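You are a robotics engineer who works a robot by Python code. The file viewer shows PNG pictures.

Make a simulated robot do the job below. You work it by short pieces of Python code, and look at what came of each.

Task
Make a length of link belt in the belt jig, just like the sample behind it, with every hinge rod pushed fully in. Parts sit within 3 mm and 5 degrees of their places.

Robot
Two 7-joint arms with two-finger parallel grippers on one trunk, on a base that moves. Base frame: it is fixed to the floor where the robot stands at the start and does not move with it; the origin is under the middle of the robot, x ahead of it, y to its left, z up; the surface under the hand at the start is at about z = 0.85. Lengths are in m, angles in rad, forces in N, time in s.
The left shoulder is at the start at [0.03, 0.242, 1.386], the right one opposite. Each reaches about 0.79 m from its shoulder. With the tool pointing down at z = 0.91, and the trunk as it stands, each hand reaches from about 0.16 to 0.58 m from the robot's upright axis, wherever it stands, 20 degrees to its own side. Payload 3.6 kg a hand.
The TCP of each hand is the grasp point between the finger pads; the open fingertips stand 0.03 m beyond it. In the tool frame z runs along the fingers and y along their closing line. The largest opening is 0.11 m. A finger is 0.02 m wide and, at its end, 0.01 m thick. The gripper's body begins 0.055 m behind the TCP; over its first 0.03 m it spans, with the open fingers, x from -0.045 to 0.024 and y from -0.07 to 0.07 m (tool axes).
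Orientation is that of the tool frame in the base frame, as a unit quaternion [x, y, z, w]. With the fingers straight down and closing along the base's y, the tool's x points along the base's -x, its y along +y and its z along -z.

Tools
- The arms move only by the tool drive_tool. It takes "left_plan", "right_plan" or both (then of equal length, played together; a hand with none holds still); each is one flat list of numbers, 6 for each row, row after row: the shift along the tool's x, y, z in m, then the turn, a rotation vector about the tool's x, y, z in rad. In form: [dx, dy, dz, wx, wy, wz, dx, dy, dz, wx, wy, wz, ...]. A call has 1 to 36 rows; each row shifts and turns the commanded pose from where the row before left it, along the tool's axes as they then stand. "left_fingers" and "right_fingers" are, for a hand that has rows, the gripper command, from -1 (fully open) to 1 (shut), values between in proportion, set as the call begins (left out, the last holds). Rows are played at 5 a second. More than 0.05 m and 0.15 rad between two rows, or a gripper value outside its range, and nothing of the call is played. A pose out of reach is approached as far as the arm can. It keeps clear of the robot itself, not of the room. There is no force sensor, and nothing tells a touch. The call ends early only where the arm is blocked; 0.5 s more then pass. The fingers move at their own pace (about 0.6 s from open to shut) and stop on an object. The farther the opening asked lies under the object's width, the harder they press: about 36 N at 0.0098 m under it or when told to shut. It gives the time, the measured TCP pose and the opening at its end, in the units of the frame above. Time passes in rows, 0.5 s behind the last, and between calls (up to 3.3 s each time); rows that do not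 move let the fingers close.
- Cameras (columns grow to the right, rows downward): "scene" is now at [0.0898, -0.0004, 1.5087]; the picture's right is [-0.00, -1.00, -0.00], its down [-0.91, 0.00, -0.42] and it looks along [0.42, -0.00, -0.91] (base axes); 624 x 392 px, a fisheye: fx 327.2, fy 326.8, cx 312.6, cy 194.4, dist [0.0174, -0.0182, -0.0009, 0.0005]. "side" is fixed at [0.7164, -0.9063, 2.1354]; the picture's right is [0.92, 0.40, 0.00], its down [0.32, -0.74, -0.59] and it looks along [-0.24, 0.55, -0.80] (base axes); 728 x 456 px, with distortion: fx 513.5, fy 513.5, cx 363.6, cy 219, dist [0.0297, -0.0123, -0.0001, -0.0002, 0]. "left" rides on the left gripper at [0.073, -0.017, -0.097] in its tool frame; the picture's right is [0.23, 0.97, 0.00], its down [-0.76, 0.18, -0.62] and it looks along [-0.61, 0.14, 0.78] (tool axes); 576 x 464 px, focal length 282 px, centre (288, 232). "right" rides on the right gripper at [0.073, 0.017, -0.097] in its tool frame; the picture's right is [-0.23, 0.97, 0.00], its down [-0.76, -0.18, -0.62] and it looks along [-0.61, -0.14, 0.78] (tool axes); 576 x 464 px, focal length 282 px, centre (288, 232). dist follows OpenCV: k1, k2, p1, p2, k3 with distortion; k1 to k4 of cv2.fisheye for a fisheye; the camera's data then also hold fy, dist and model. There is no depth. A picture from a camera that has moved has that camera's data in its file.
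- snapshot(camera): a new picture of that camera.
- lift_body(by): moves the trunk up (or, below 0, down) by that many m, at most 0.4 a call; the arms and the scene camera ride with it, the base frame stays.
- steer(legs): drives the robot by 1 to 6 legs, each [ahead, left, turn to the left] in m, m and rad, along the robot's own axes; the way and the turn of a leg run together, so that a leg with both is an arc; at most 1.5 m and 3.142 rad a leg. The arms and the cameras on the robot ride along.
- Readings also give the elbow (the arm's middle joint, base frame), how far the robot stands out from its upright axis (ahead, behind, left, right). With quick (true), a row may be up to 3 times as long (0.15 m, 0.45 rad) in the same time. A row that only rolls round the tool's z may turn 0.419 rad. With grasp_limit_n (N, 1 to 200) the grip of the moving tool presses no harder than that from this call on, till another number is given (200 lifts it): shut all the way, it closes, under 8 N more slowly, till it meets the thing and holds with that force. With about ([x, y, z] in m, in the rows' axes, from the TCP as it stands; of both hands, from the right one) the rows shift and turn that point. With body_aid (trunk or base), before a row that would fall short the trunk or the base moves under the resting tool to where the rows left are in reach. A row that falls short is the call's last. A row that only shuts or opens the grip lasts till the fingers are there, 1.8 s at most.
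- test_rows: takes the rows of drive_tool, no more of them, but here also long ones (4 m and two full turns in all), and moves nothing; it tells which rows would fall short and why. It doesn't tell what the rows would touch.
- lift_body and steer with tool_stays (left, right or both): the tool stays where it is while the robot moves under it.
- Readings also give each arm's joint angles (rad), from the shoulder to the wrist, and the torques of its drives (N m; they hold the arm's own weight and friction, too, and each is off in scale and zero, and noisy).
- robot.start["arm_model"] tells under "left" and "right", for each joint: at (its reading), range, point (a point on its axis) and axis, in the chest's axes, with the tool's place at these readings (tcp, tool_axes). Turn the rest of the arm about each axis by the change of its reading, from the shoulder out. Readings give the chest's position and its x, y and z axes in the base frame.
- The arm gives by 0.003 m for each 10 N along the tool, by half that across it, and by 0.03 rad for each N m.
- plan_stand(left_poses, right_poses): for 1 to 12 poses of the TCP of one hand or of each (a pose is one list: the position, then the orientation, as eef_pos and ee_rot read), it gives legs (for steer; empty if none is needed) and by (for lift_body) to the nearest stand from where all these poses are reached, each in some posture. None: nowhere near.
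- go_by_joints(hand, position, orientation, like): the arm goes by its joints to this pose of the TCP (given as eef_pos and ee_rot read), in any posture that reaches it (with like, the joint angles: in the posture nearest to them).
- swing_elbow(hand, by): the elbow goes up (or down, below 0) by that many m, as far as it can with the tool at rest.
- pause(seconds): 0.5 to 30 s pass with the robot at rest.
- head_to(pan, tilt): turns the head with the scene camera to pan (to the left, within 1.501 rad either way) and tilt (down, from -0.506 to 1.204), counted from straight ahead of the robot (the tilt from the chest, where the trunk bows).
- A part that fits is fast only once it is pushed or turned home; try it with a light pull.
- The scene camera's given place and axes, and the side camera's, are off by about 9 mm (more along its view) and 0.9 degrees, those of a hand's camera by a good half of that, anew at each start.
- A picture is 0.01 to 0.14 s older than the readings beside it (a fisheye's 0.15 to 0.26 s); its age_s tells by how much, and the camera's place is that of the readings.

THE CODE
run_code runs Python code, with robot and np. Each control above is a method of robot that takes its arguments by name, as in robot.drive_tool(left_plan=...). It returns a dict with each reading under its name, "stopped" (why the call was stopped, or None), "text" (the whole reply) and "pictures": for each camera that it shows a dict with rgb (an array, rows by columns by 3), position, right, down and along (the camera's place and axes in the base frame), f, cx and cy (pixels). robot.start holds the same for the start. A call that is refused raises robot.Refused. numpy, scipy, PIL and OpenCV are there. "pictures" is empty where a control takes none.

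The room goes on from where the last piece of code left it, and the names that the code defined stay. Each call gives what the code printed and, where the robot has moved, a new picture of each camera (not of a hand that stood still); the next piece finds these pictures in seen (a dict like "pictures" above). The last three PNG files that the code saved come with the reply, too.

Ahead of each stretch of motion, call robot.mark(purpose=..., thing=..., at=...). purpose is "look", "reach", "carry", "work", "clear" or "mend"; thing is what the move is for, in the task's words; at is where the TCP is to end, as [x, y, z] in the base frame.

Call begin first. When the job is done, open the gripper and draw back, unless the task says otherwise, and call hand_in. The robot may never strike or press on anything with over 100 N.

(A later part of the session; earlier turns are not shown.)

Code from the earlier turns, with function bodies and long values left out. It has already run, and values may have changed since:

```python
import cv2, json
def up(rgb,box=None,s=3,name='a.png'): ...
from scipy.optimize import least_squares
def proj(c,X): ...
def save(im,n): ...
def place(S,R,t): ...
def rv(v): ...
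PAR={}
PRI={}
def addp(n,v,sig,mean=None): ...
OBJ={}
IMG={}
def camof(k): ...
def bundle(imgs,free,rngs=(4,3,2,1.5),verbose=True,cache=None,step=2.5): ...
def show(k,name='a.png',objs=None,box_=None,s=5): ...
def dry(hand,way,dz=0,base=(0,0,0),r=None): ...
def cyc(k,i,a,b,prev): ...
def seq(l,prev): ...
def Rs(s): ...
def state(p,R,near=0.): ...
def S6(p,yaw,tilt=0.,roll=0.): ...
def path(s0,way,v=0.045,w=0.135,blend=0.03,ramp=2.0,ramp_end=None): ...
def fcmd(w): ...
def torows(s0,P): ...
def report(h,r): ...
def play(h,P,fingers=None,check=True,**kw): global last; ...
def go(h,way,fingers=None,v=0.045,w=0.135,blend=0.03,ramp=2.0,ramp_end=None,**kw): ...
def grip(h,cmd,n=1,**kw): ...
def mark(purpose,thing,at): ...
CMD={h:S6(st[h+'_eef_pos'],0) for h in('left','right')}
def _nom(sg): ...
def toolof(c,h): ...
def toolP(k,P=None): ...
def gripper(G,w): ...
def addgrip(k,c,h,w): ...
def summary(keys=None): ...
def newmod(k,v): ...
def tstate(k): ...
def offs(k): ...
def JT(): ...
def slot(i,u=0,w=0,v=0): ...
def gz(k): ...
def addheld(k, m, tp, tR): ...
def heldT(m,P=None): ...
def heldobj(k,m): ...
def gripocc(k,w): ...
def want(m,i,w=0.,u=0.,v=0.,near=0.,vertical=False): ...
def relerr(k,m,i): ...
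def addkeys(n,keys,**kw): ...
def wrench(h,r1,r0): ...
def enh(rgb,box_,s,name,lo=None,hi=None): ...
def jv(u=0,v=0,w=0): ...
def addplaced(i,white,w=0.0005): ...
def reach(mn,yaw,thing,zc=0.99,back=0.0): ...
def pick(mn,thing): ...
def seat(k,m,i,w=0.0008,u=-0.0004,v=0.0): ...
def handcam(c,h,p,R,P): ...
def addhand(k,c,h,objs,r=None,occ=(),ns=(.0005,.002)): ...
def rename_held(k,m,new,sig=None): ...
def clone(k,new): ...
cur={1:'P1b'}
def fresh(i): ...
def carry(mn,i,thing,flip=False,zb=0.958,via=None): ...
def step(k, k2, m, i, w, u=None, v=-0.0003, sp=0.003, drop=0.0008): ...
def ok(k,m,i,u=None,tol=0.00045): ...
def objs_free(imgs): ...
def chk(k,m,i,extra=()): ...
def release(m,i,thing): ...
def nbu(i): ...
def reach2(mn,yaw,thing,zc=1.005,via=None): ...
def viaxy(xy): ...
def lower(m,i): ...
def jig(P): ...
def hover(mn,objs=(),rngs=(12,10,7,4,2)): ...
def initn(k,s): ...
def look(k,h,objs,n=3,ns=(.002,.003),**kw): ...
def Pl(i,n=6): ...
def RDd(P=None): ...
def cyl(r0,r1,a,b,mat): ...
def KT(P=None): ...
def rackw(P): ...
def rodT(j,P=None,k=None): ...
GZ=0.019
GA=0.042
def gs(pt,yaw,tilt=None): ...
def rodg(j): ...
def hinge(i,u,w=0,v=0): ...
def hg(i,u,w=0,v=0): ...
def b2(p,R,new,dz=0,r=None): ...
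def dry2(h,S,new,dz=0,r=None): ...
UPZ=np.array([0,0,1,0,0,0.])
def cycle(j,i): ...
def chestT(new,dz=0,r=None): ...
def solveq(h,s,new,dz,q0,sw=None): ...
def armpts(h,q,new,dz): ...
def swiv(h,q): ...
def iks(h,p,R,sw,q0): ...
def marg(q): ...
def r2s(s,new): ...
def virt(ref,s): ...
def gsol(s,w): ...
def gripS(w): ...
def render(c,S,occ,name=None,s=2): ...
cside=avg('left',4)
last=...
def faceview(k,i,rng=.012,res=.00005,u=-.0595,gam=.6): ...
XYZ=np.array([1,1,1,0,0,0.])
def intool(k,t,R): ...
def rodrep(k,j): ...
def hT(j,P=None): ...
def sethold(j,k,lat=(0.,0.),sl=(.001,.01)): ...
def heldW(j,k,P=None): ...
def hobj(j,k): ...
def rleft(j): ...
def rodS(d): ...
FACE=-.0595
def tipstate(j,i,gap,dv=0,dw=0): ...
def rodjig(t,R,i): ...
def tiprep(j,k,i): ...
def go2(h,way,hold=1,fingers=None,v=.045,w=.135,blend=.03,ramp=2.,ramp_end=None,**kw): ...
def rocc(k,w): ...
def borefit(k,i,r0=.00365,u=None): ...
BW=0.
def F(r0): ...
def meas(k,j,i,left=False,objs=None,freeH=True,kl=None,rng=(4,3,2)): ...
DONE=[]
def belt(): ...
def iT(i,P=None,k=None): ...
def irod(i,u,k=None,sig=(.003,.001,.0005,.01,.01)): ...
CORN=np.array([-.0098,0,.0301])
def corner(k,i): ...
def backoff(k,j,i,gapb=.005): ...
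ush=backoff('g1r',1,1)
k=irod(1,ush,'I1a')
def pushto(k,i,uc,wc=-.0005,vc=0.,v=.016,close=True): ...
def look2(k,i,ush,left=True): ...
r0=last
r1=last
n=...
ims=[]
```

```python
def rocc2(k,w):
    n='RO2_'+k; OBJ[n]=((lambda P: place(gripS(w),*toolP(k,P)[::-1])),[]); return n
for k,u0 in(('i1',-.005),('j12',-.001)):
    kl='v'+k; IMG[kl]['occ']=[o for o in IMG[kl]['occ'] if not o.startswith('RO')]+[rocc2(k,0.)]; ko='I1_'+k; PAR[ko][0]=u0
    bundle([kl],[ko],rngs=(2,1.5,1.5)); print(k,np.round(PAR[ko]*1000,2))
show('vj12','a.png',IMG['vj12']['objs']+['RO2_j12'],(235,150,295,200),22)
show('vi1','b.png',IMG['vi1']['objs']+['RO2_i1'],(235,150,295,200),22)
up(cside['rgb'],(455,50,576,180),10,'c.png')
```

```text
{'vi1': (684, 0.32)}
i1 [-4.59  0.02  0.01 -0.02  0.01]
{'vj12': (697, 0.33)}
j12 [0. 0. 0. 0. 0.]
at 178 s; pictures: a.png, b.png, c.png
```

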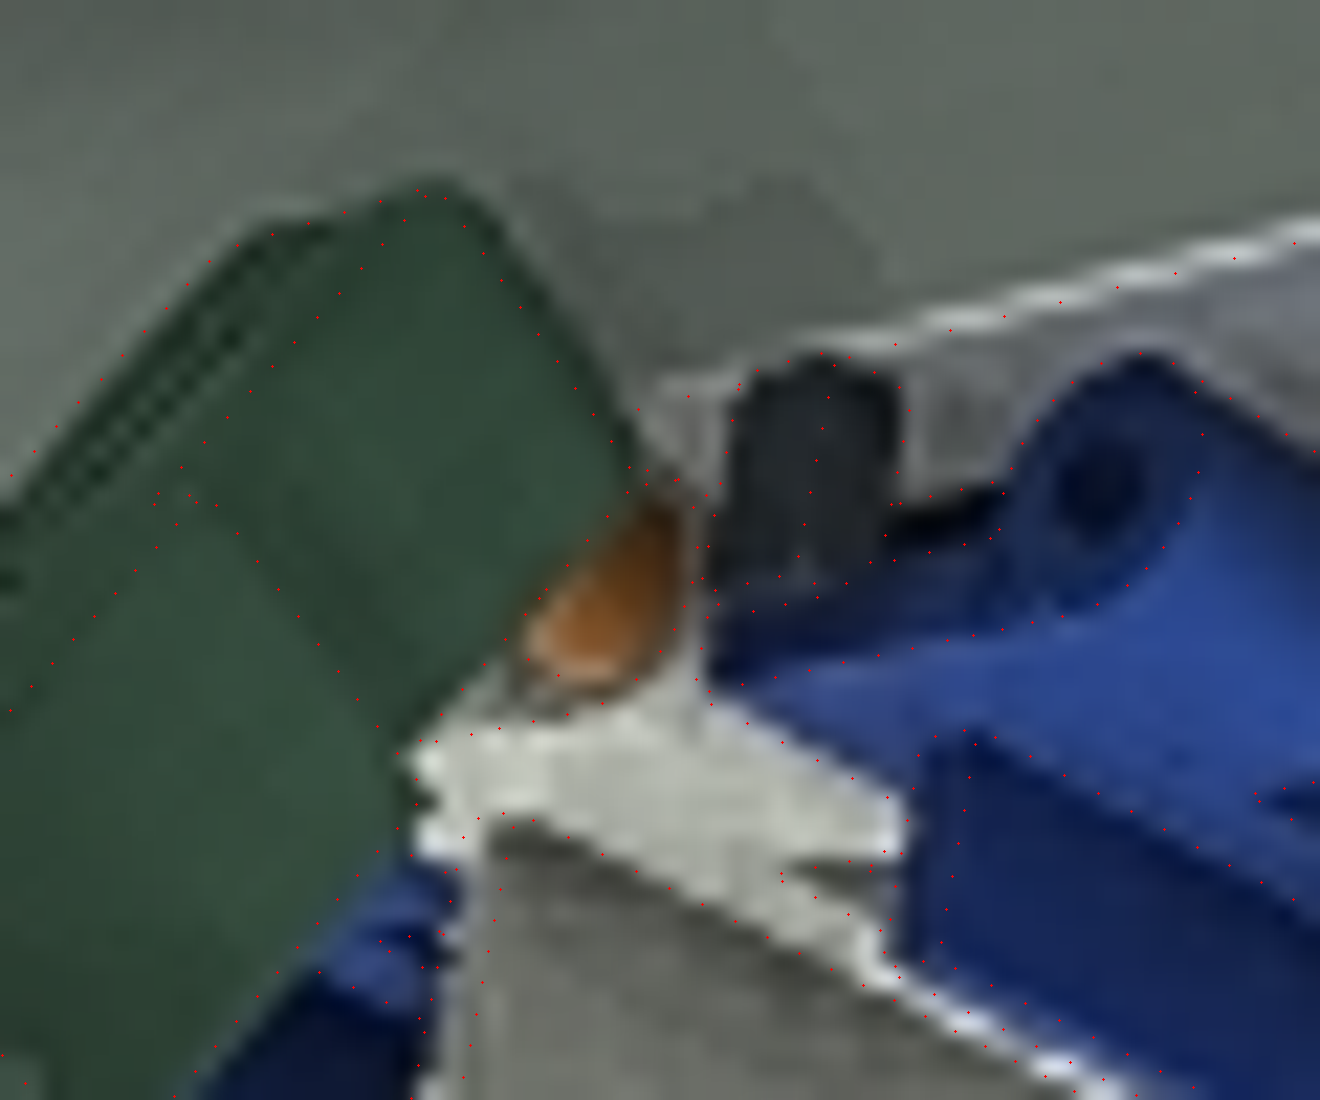

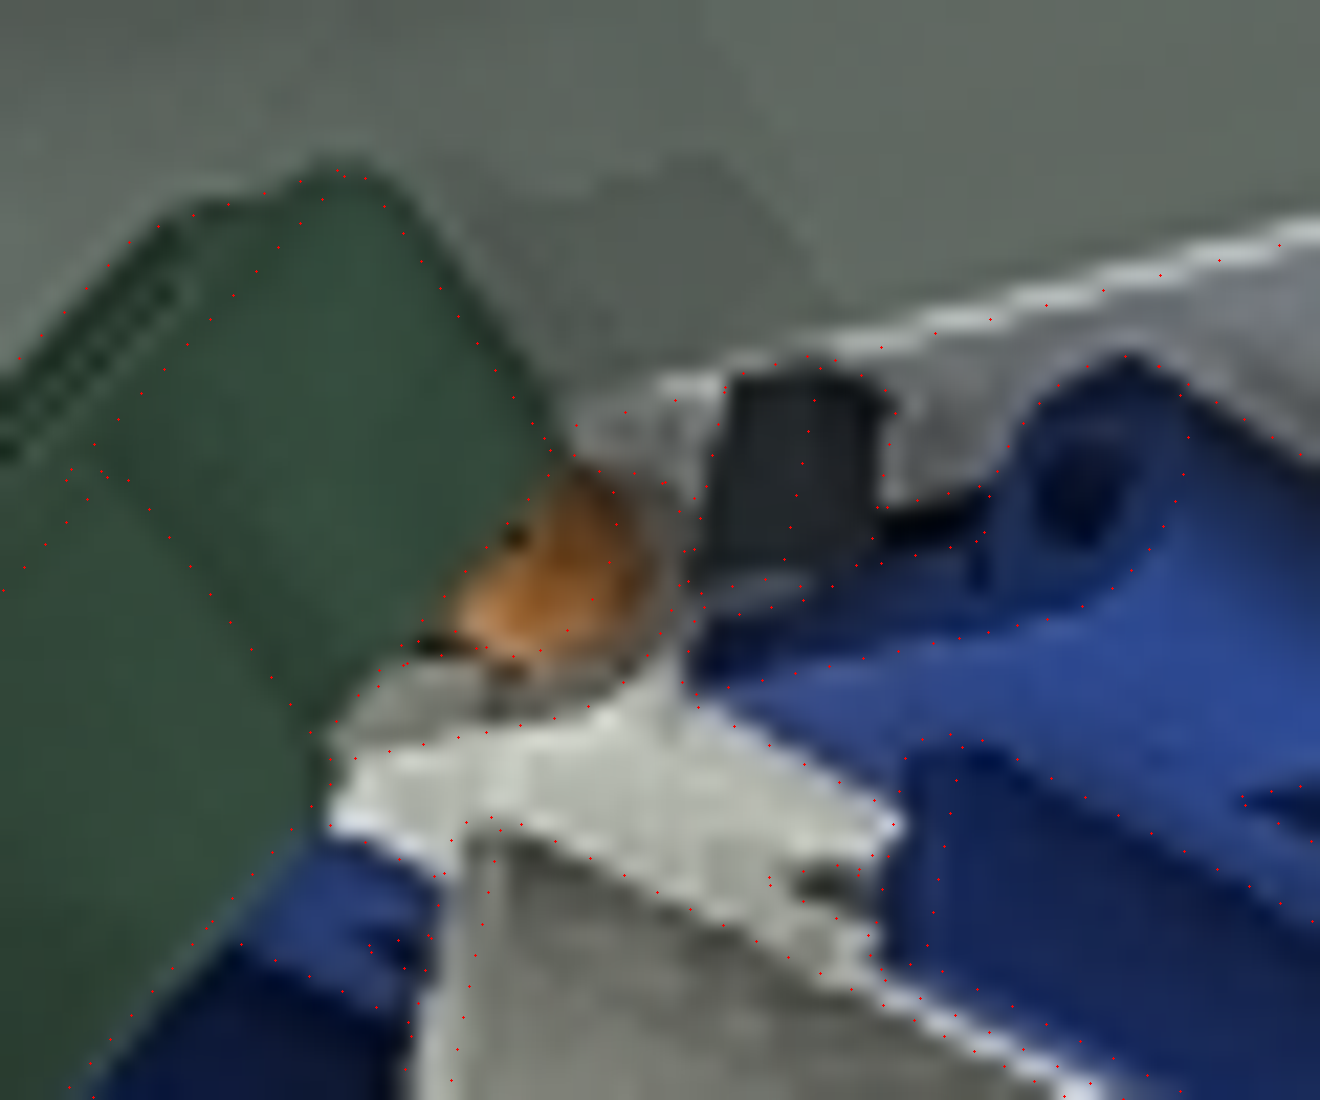

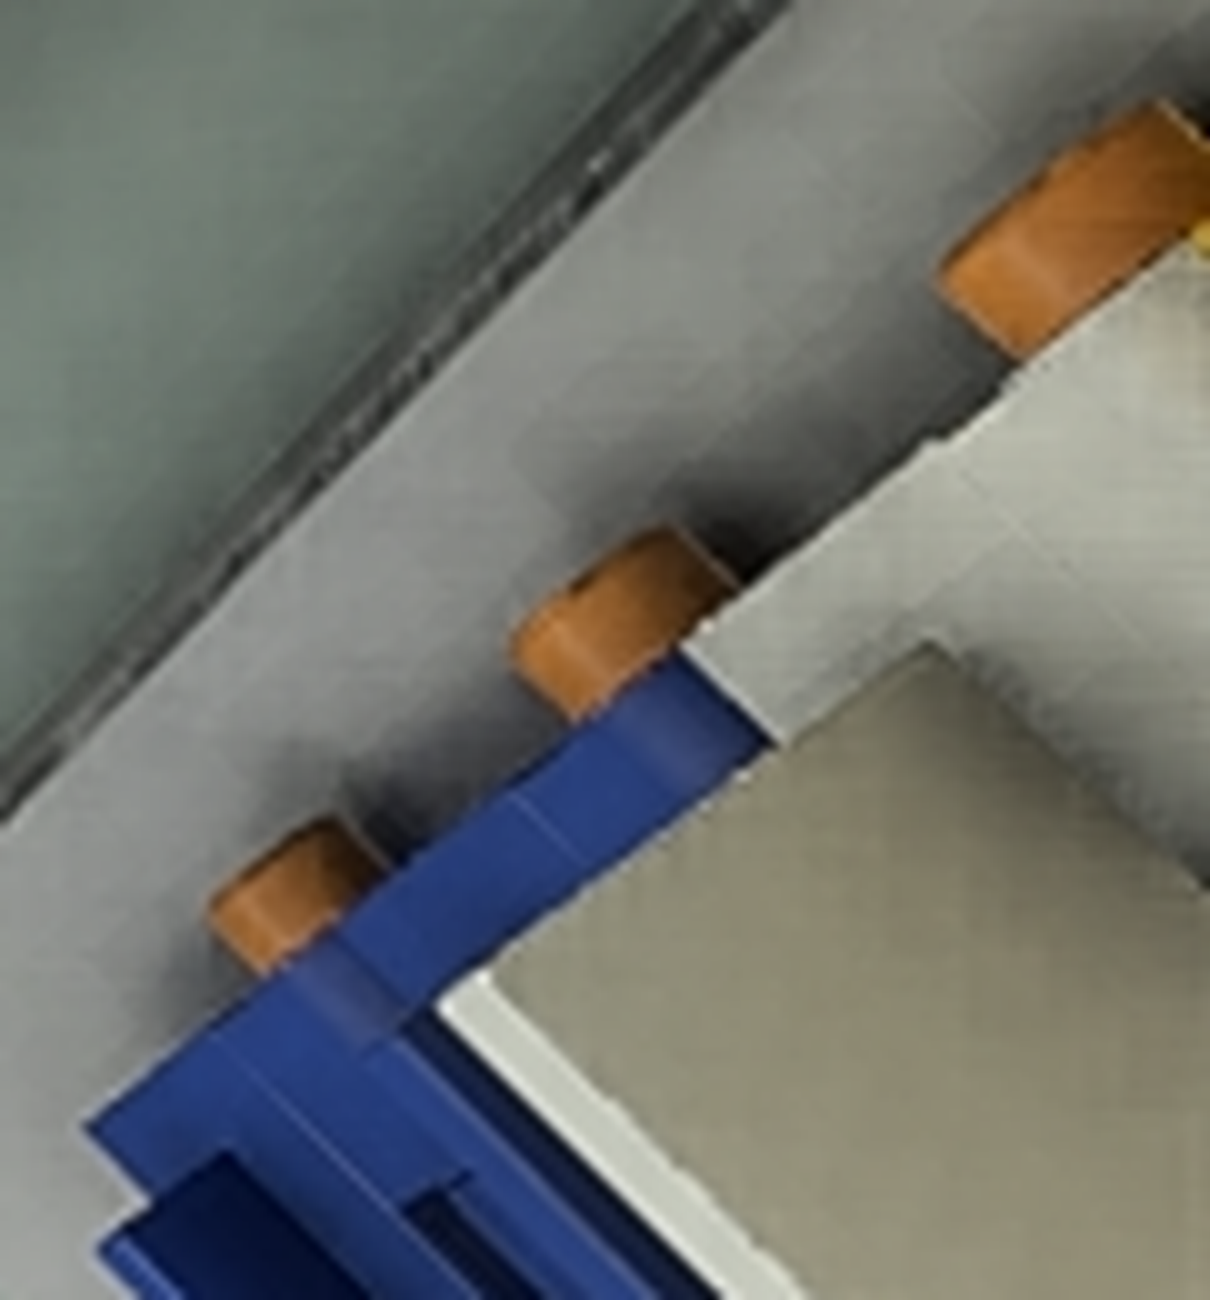

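```python
for n,du in ((3,.004),(4,.004)):
    c0=CMD['right'].copy(); play('right',np.array([c0+jv(du/2,-.0006),c0+jv(du,-.0012)]))
    f=F(r1); print('F',f); look2('j1%d'%n,1,0.)
    if f[0]<-24: break
ims=[]
for m in (2,3,n):
    ims.append(cv2.resize(camof('vj1%d'%m)['rgb'][150:200,235:295],None,fx=8,fy=8,interpolation=cv2.INTER_CUBIC))
save(np.hstack(ims),'a.png')
```

```text
t=178.5 right at [0.3445 0.074  0.9214 0.1399 0.503  0.0054] err mm [-8.2  1.7 -0.5] mrad [  3.9 -15.8   5.4] w 0.0 stopped None q [0.681, -0.208, -0.913, 1.187, 0.49, -1.689, 1.424]
F [-18.7   0.4   0.3]
j13 corner [-8.65  1.41 -1.14] offs [ -9.2  -0.7  -0.6   5.1 -18.2   6.8]
t=179.2 right at [0.3449 0.0736 0.9214 0.1398 0.4967 0.0059] err mm [-12.    2.   -0.5] mrad [  3.9 -22.1   5.8] w 0.0 stopped None q [0.688, -0.211, -0.909, 1.175, 0.499, -1.686, 1.417]
F [-30.    0.6   0.4]
j14 corner [-8.49  1.05 -1.15] offs [-13.   -0.4  -0.5   6.8 -25.8   7.4]
at 179 s; pictures: scene, side, a.png
```

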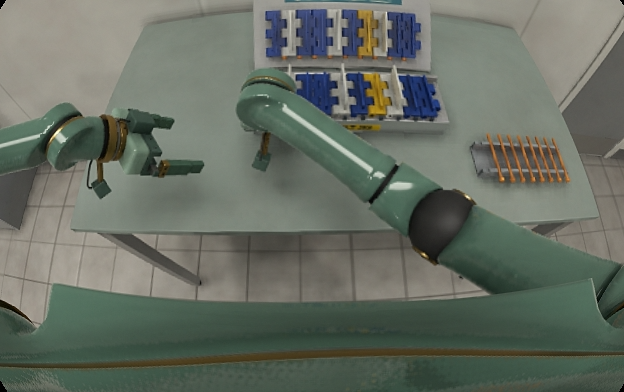

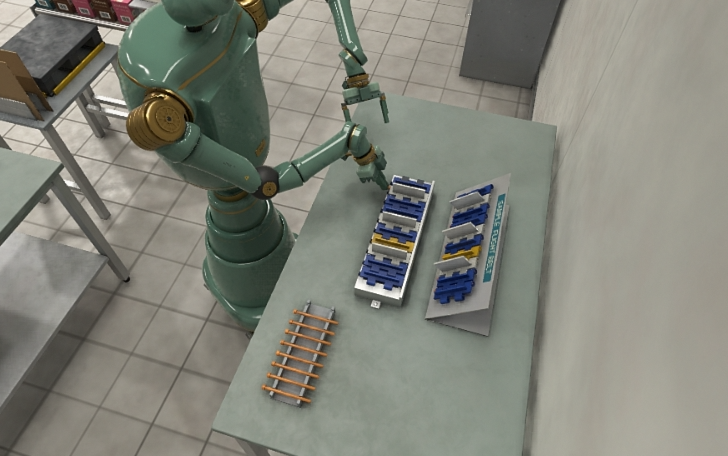

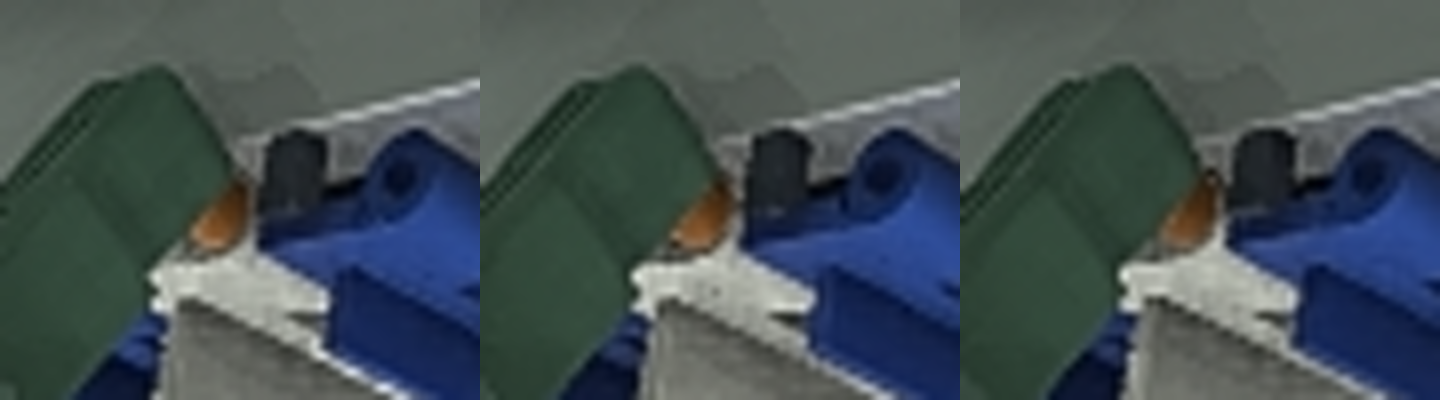

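```python
T=CMD['right']+jv(-.013-.030,.001)
mark('clear','hinge rod 1',T[:3])
go2('right',[T],v=.025,hold=0,ramp=1.5,ramp_end=1.)
look('k1','right',belt(),n=4,ns=(.002,.004)); bundle(['k1'],['n_k1'],rngs=(6,4,3,2,1.5)); print(corner('k1',1)*1000,offs('k1')*1000)
irod(1,-.0005,sig=(.003,.0005,.0005,.004,.004))
look('vk1','left',belt(),n=10,ns=(.004,.008)); initn('vk1',tstate('v1')); IMG['vk1']['occ']=list(IMG['vk1']['occ'])+[rocc('k1',0.)]
for i in(1,2,3): fresh(i)
IMG['vk1']['objs']=belt()+['I1']; IMG['k1']['objs']=belt()
bundle(['vk1'],['n_vk1'],rngs=(3,2)); bundle(['vk1','k1'],['n_vk1','n_k1','I1',cur[1],cur[2],cur[3]],rngs=(2,1.5,1.5))
print('I1',PAR['I1']*1000); 
for i in(1,2,3): print(i,np.round(PAR[cur[i]]*1000,2),np.round(PRI[cur[i]][1]*1000,2))
show('vk1','a.png',None,(235,150,295,200),22); up(camof('vk1')['rgb'],(235,150,295,200),22,'b.png')
```

```text
t=180.2 right at [0.3139 0.0668 0.9213 0.135  0.5149 0.0017] err mm [-0.2 -0.1 -0.6] mrad [-1.  -3.9  1.7] w 0.0 stopped None q [0.585, -0.173, -0.939, 1.353, 0.468, -1.792, 1.491]
{'k1': (1560, 0.29)}
[-39.4459  -1.5851  -0.9202] [-1.0907 -2.254  -0.7841  0.9451 -1.7631  2.3945]
{'vk1': (627, 0.32)}
{'vk1': (617, 0.26), 'k1': (1564, 0.28)}
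I1 [-0.988  -0.0161  0.0098  0.0176 -0.0189]
1 [ 0.22 -0.21 -0.09  3.95  0.31 -0.3 ] [ 2.  2.  3. 20. 20. 20.]
2 [-0.01  0.2   0.42 -3.42 -4.66  2.13] [ 2.  2.  3. 20. 20. 20.]
3 [ -0.38  -0.1    0.59   1.2  -11.35  -2.14] [ 2.  2.  3. 20. 20. 20.]
at 180 s; pictures: scene, right, left, side, a.png, b.png
```

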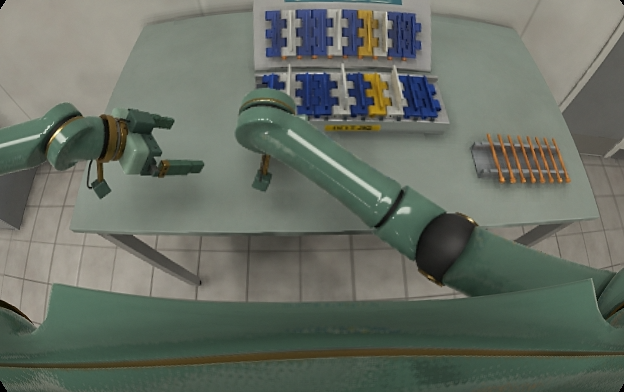

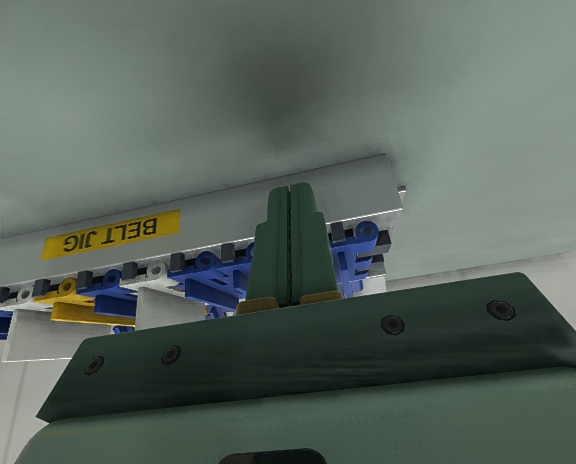

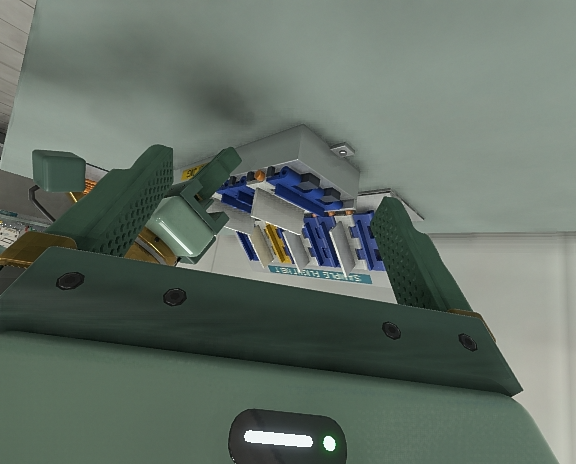

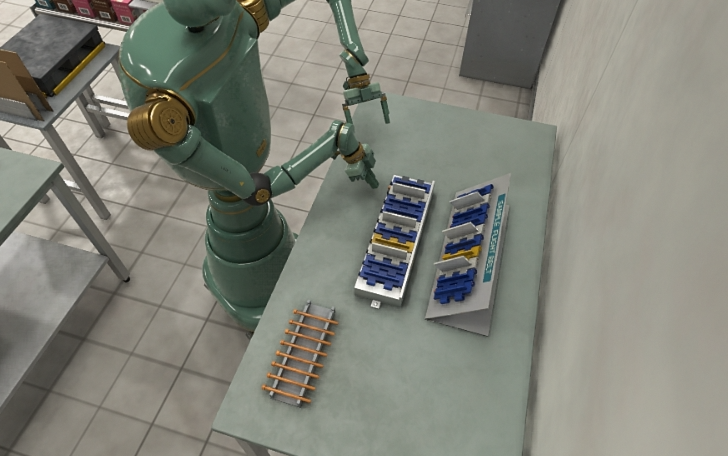

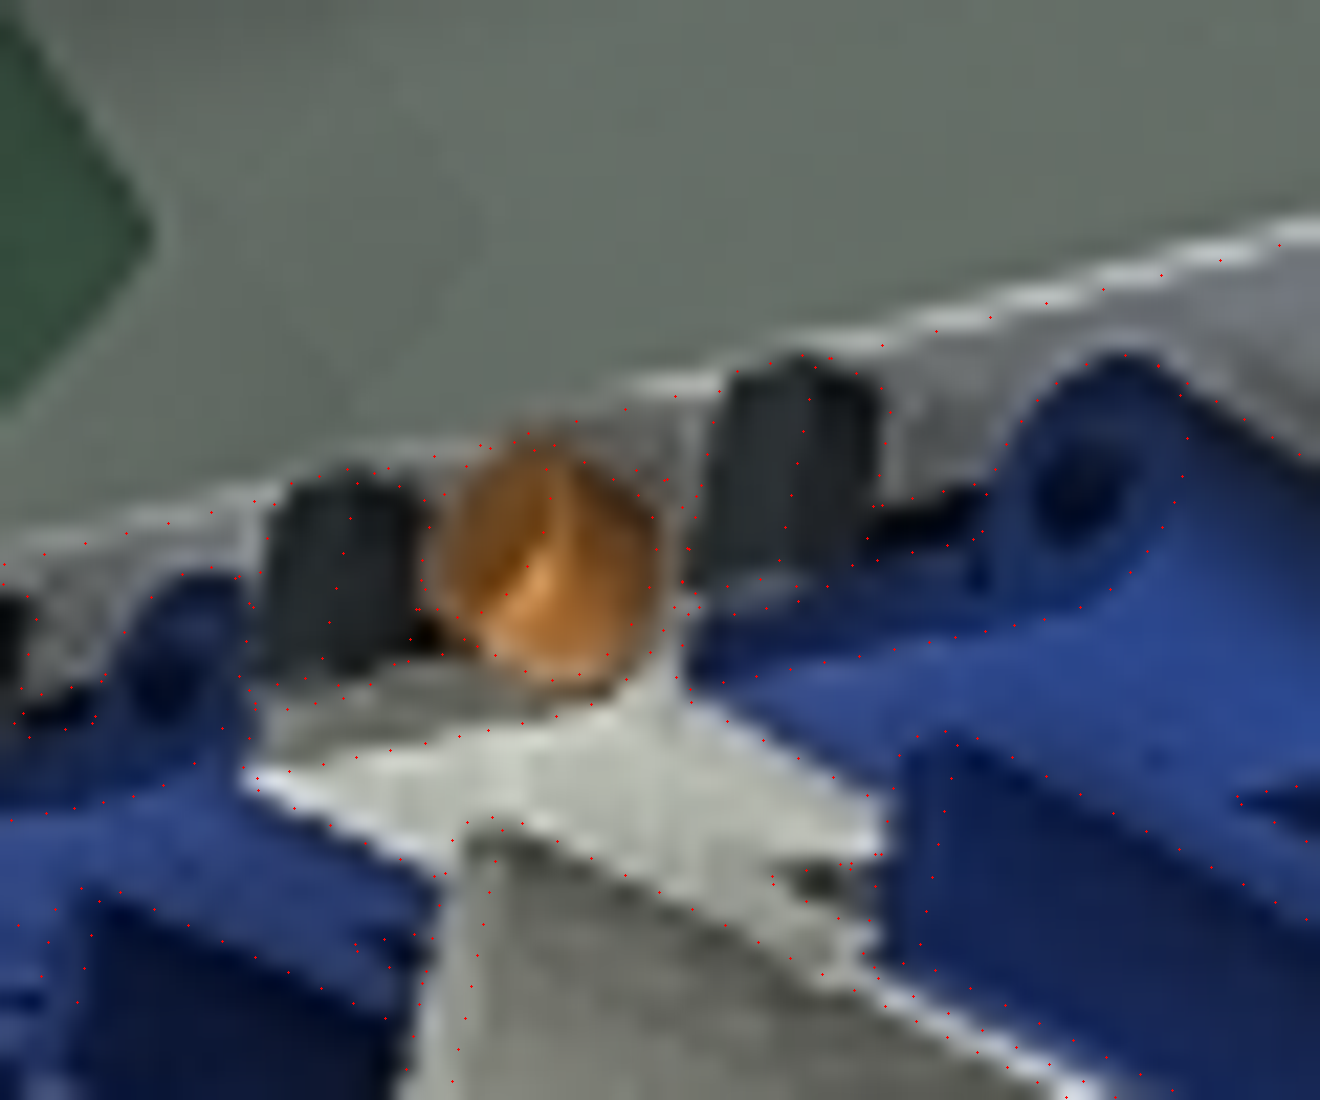

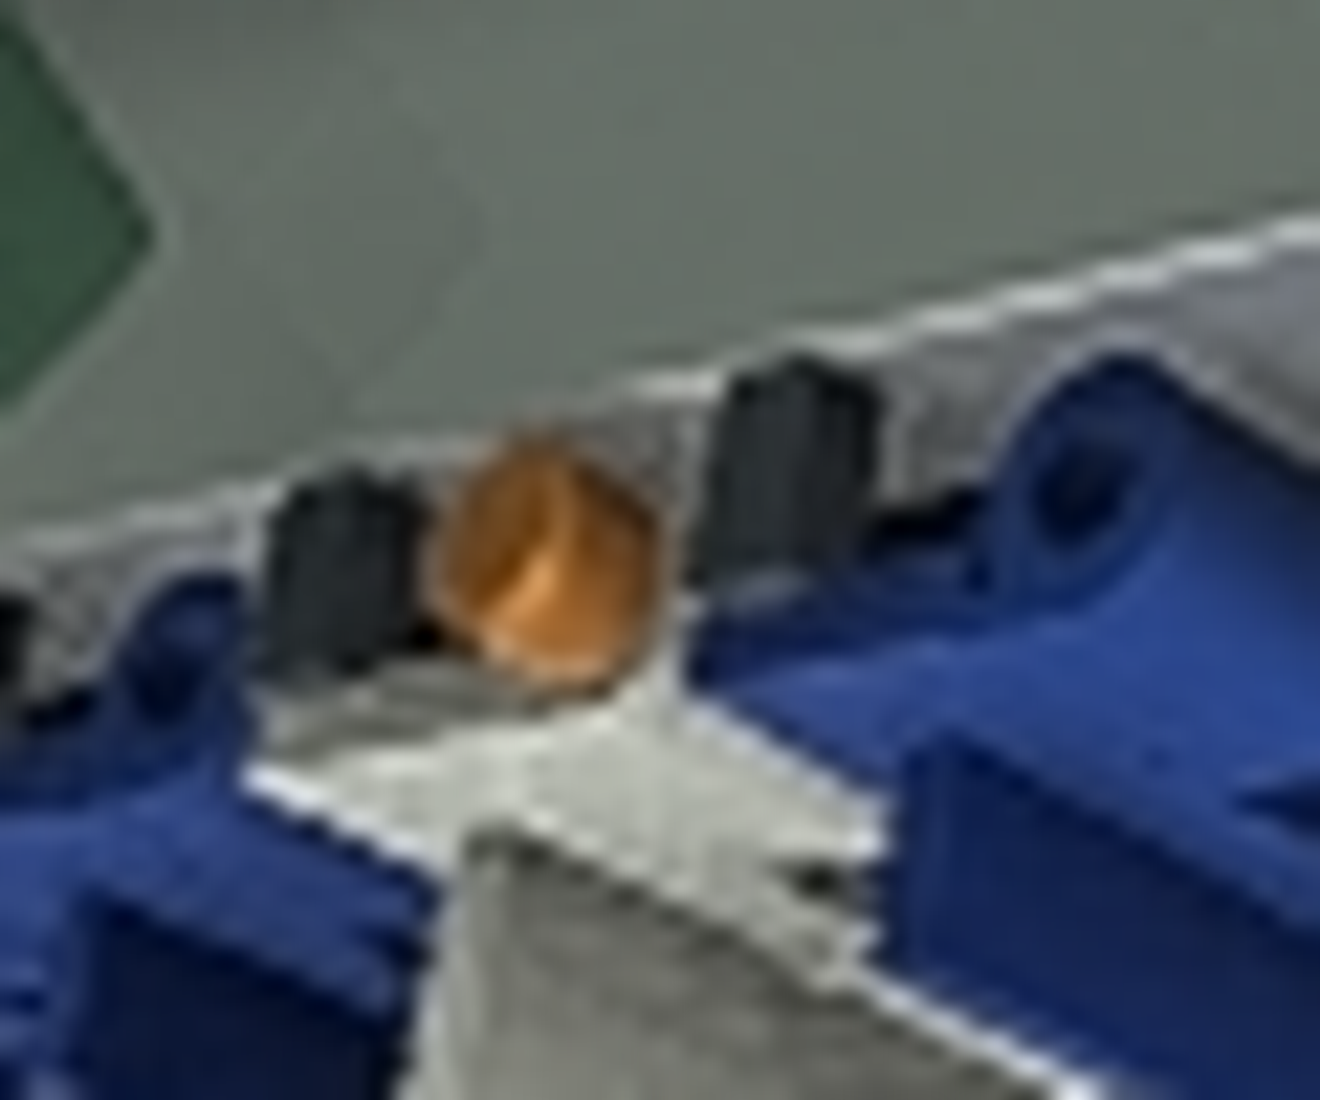

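```python
from scipy.optimize import minimize
def sil(c,V,box_,s=8):
    uv=proj(c,V); m=np.zeros(((box_[3]-box_[1])*s,(box_[2]-box_[0])*s),np.uint8)
    cv2.fillConvexPoly(m,cv2.convexHull(np.round(((uv-box_[:2]+.5)*s-.5)*16).astype(np.int32)),255,cv2.LINE_8,4)
    return cv2.resize(m.astype(np.float32)/255,None,fx=1/s,fy=1/s,interpolation=cv2.INTER_AREA)
def headV(i,u,v=0,w=0): 
    S=place(rodS(RDd())[:2],JT()[1],hinge(i,FACE+u,w,v)); return np.vstack([s['V'] for s in S])
def orange(rgb):
    a=rgb.astype(np.float32); return (a[...,0]-a[...,1])/(a[...,0]+12)
def headfit(c,i,u0=0,v=0,w=0,free=(0,2),name=None,occ=()):
    uv=proj(c,headV(i,u0,v,w)); bx=np.r_[np.floor(uv.min(0))-5,np.ceil(uv.max(0))+5].astype(int)
    o=orange(c['rgb'][bx[1]:bx[3],bx[0]:bx[2]]); m0=sil(c,headV(i,u0,v,w),bx); hi=np.median(o[m0>.95]); o=np.clip((o-.02)/(hi*.85-.02),0,1)
    W=np.ones_like(o)
    for so in occ: W*=1-cv2.dilate((sil(c,so['V'],bx)>0).astype(np.float32),np.ones((2,2)))
    def mod(x): q=np.array([u0,v,w],float); q[list(free)]+=x; return cv2.GaussianBlur(sil(c,headV(i,*q),bx),(0,0),.6),q
    r=least_squares(lambda x:(W*(mod(x*1e-3)[0]-o)).ravel(),np.zeros(len(free))+1e-3,diff_step=None,x_scale=1,jac=lambda x:np.stack([(W*(mod((x+.3*e)*1e-3)[0]-mod((x-.3*e)*1e-3)[0])).ravel()/.6 for e in np.eye(len(free))],1))
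    m,q=mod(r.x*1e-3)
    if name: save(cv2.resize(np.hstack([o*W,m*W,.5+W*(o-m)/2])*255,None,fx=16,fy=16,interpolation=cv2.INTER_NEAREST),name)
    return np.round(q*1000,2)
print('after',headfit(camof('vk1'),1,name='a.png'),headfit(camof('vk1'),1,free=(0,)))
for k,u0 in(('i1',-.004),('j10',0),('j12',0),('j14',0)):
    p,R=toolP(k); print(k,np.round(corner(k,1)*1000,2),headfit(camof('v'+k),1,u0,free=(0,),occ=place(gripS(0.002),R,p),name='b.png' if k=='i1' else None))
for k,u0 in(('g1r',-.0666),('f1',-.1122)):
    t,R=heldW(1,k); q=JT()[1].T@(t-hinge(1,FACE)); print(k,q*1000,headfit(camof('v'+k),1,q[0],q[1],q[2]))
```

```text
after [0. 0. 0.] [0. 0. 0.]
i1 [-12.32   0.27  -0.73] [-4.  0.  0.]
j10 [-9.14  1.11 -0.53] [0. 0. 0.]
j12 [-8.86  1.83 -0.82] [0. 0. 0.]
j14 [-8.49  1.05 -1.15] [0. 0. 0.]
g1r [-66.6205   0.1863  -0.8359] [-66.62   0.19  -0.83]
f1 [-112.3058   -0.9999    0.0217] [-111.46   -1.      0.27]
at 180 s; pictures: a.png, b.png
```

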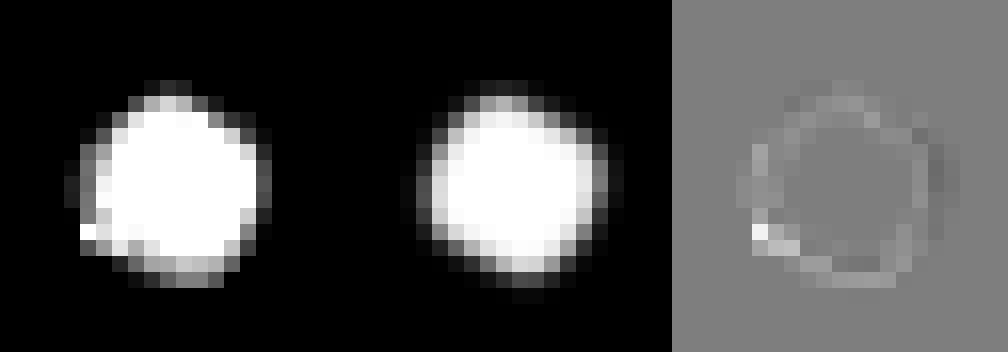

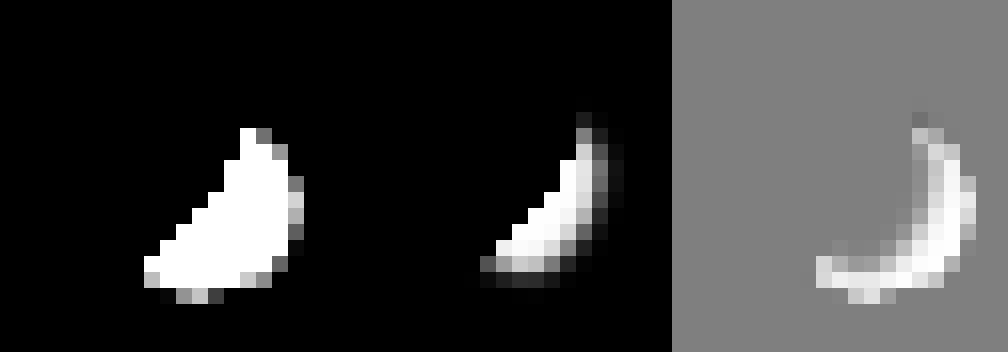

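```python
def headfit(c,i,u0=0,v=0,w=0,free=(0,2),name=None,occ=()):
    uv=proj(c,headV(i,u0,v,w)); bx=np.r_[np.floor(uv.min(0))-5,np.ceil(uv.max(0))+5].astype(int)
    if bx.min()<0 or bx[2]>c['rgb'].shape[1] or bx[3]>c['rgb'].shape[0]: return None
    o=orange(c['rgb'][bx[1]:bx[3],bx[0]:bx[2]]); m0=sil(c,headV(i,u0,v,w),bx); hi=np.percentile(o[m0>.95],60); o=np.clip((o-.02)/(hi*.95-.02),0,1)
    W=np.ones_like(o)
    for so in occ: W*=1-cv2.dilate((sil(c,so['V'],bx)>0).astype(np.float32),np.ones((2,2)))
    q=np.array([u0,v,w],float); mod=lambda q: cv2.GaussianBlur(sil(c,headV(i,*q),bx),(0,0),.55)
    for it in range(8):
        J=np.stack([(W*(mod(q+4e-4*np.eye(3)[a])-mod(q-4e-4*np.eye(3)[a]))).ravel()/8e-4 for a in free],1)
        q[list(free)]+=np.clip(np.linalg.lstsq(J,(W*(o-mod(q))).ravel(),rcond=None)[0],-.001,.001)
    if name: m=mod(q); save(cv2.resize(np.hstack([o*W,m*W,.5+W*(o-m)/2])*255,None,fx=12,fy=12,interpolation=cv2.INTER_NEAREST),name)
    return np.round(q*1000,2)
print('rod 1',headfit(camof('vk1'),1))
addp('I1',np.zeros(5),(.001,.0005,.0005,.004,.004)); DONE.append('I1')
PAR[cur[2]][2:]=[0,-.002,0,0]; PAR[cur[3]][2:]=[0,0,0,0]
OFR=offs('c1')*XYZ; OFH=offs('d1')*XYZ
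def fetch(j):
    global OFR
    G=rodg(j)-OFR; mark('reach','hinge rod %d'%j,G[:3])
    go2('right',[G+.036*UPZ,G],fingers=fcmd(.024),hold=0,blend=.02,ramp=1.5,ramp_end=3.5)
    k='b%d'%j; look(k,'right',rleft(j-1)+belt(),n=3,ns=(.002,.004)); initn(k,CMD['right']+OFR); bundle([k],['n_'+k],rngs=(6,4,3,2)); bundle([k],['n_'+k,'R%d'%j],rngs=(2,1.5),verbose=False); rodrep(k,j)
    t,R=intool(k,*rodT(j)); g=t+R[:,0]*GA-[0,0,GZ]
    if abs(g[1])>.0016 or np.abs(g).max()>.003 or IMG[k]['rms']>.45: show(k,'a.png',None,(0,60,576,330),2.6); raise RuntimeError('check grasp')
def take(j):
    global OFR
    grip('right',1,1,grasp_limit_n=15)
    if not .0048<last['right_width']<.0068: raise RuntimeError('width')
    k='c%d'%j; sethold(j,'b%d'%j); look(k,'right',rleft(j)+belt(),n=3,ns=(.002,.004)); bundle([k],['n_'+k],rngs=(4,3,2,1.5),verbose=False)
    sethold(j,k,(-.0001,-.003),(.0003,.003)); IMG[k]['objs'].append(hobj(j,k)); bundle([k],['n_'+k,'H%d'%j],rngs=(2,1.5)); print('H',np.round(PAR['H%d'%j]*1000,2),'offs',np.round(offs(k)*1000,1)); OFR=offs(k)*XYZ
def vt(i):
    a=PAR[cur.get(i+1,'P%d'%(i+1))]; b=PAR[cur.get(i,'P%d'%i)]; return float(np.clip(.5*a[1]+.25*b[1],-.0005,.0005))
def bring(j,i):
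    global OFH
    T=tipstate(j,i,.009,vt(i))-OFH; T[3:]=[.134,.52,0]; t,R=hT(j); Rt=Rs(T); T[:3]=hinge(i,FACE-.009,BW,vt(i))-Rt@(t+R[:,0]*RDd()['L'])-OFH[:3]
    mark('carry','hinge rod %d'%j,(T+jv(.009))[:3])
    go2('right',[CMD['right']+.028*UPZ,T+jv(-.012),T],blend=.016,ramp=3.,ramp_end=3.5)
    k='d%d'%j; tip,d=meas(k,j,i,True,rng=(6,4,3,2)); OFH=offs(k)*XYZ; print('target v',vt(i)*1000); return tip,d
print(IMG['c1']['rms'])
fetch(2); take(2); bring(2,2)
show('d2','a.png',None,(0,100,576,330),2.6); show('vd2','b.png',None,(130,105,300,215),8)
```

```text
rod 1 [-0.26  0.    0.29]
(1944, 0.23)
t=183.9 right at [ 0.3335 -0.4047  0.89    0.1272  0.5169  0.0036] err mm [-0.5  0.4 -1.1] mrad [-4.5 -3.1  3.6] w 0.0238 stopped None q [0.094, 0.974, -0.405, 1.794, 0.956, -1.096, 0.792]
{'b2': (1987, 0.28)}
b2 rod 2 grip pt in tool mm [-1.29 -0.8  19.57] yaw,pitch mrad 4.1 -2.4
Traceback (most recent call last):
  File "code102", line 40, in <module>
    fetch(2); take(2); bring(2,2)
    ~~~~~^^^
  File "code102", line 24, in fetch
    if abs(g[1])>.0016 or np.abs(g).max()>.003 or IMG[k]['rms']>.45: show(k,'a.png',None,(0,60,576,330),2.6); raise RuntimeError('check grasp')
                                                  ^^^^^^^^^^^^^^^^^
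TypeError: '>' not supported between instances of 'tuple' and 'float'
at 184 s; pictures: scene, right, side
```

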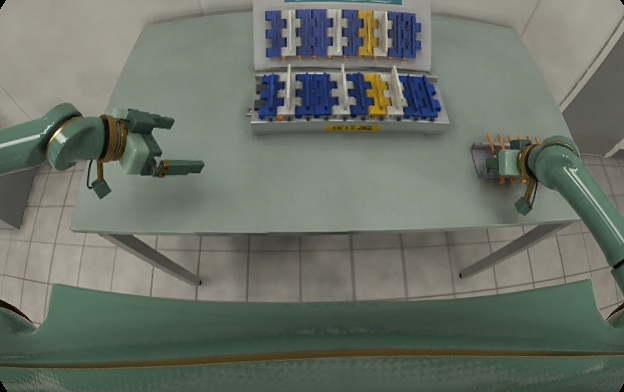

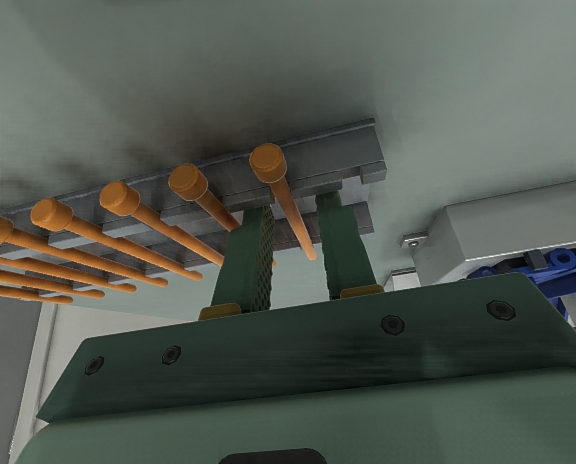

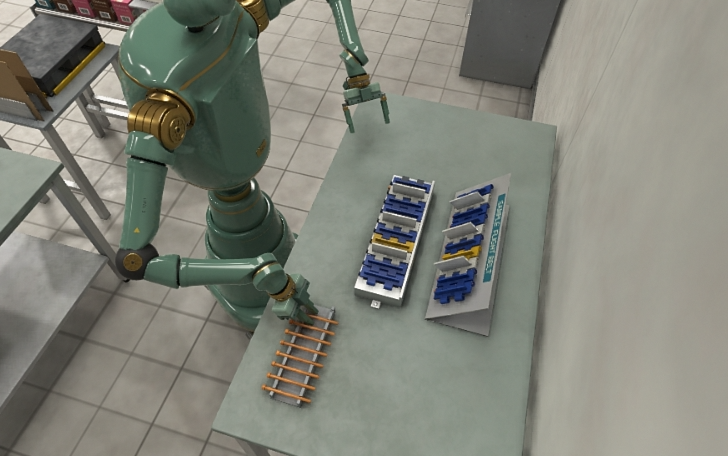

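```python
def fetch(j):
    G=rodg(j)-OFR; mark('reach','hinge rod %d'%j,G[:3])
    go2('right',[G+.036*UPZ,G],fingers=fcmd(.024),hold=0,blend=.02,ramp=1.5,ramp_end=3.5)
    k='b%d'%j; look(k,'right',rleft(j-1)+belt(),n=3,ns=(.002,.004)); initn(k,CMD['right']+OFR); bundle([k],['n_'+k],rngs=(6,4,3,2)); bundle([k],['n_'+k,'R%d'%j],rngs=(2,1.5),verbose=False); rodrep(k,j)
    t,R=intool(k,*rodT(j)); g=t+R[:,0]*GA-[0,0,GZ]
    if abs(g[1])>.0018 or np.abs(g).max()>.003 or IMG[k]['rms'][1]>.45: show(k,'a.png',None,(0,60,576,330),2.6); raise RuntimeError('check grasp')
take(2); bring(2,2)
show('d2','a.png',None,(0,100,576,330),2.6); show('vd2','b.png',None,(130,105,300,215),8)
```

```text
t=185.7 right at [ 0.3329 -0.4052  0.8908  0.1281  0.5186 -0.0009] err mm [-1.1 -0.1 -0.3] mrad [-3.6 -1.4 -0.9] w 0.0058 stopped None q [0.099, 0.972, -0.407, 1.794, 0.955, -1.103, 0.796]
{'c2': (1993, 0.26)}
H [ 0.89 -0.18 -0.18 -3.09 -3.9 ] offs [ 0.1 -0.4 -0.5 -3.6 -3.8 -1. ]
t=189.0 right at [0.2874 0.0271 0.9173 0.136  0.5214 0.0052] err mm [1.2 1.4 0.1] mrad [2.  1.4 5.2] w 0.0058 stopped None q [0.456, -0.066, -0.918, 1.585, 0.464, -1.876, 1.494]
{'d2': (1606, 0.32), 'vd2': (910, 0.28)}
offs [ 0.11 -0.41  0.62  1.23  3.61  4.66] H [ 0.97 -0.07 -0.2  -3.36 -3.82]
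d2 tip u,v,w mm [-7.97  0.78  0.98] dir v,w mrad [-0.5  7.4]
target v -0.0010860312893228676
at 189 s; pictures: scene, right, side, a.png, b.png
```

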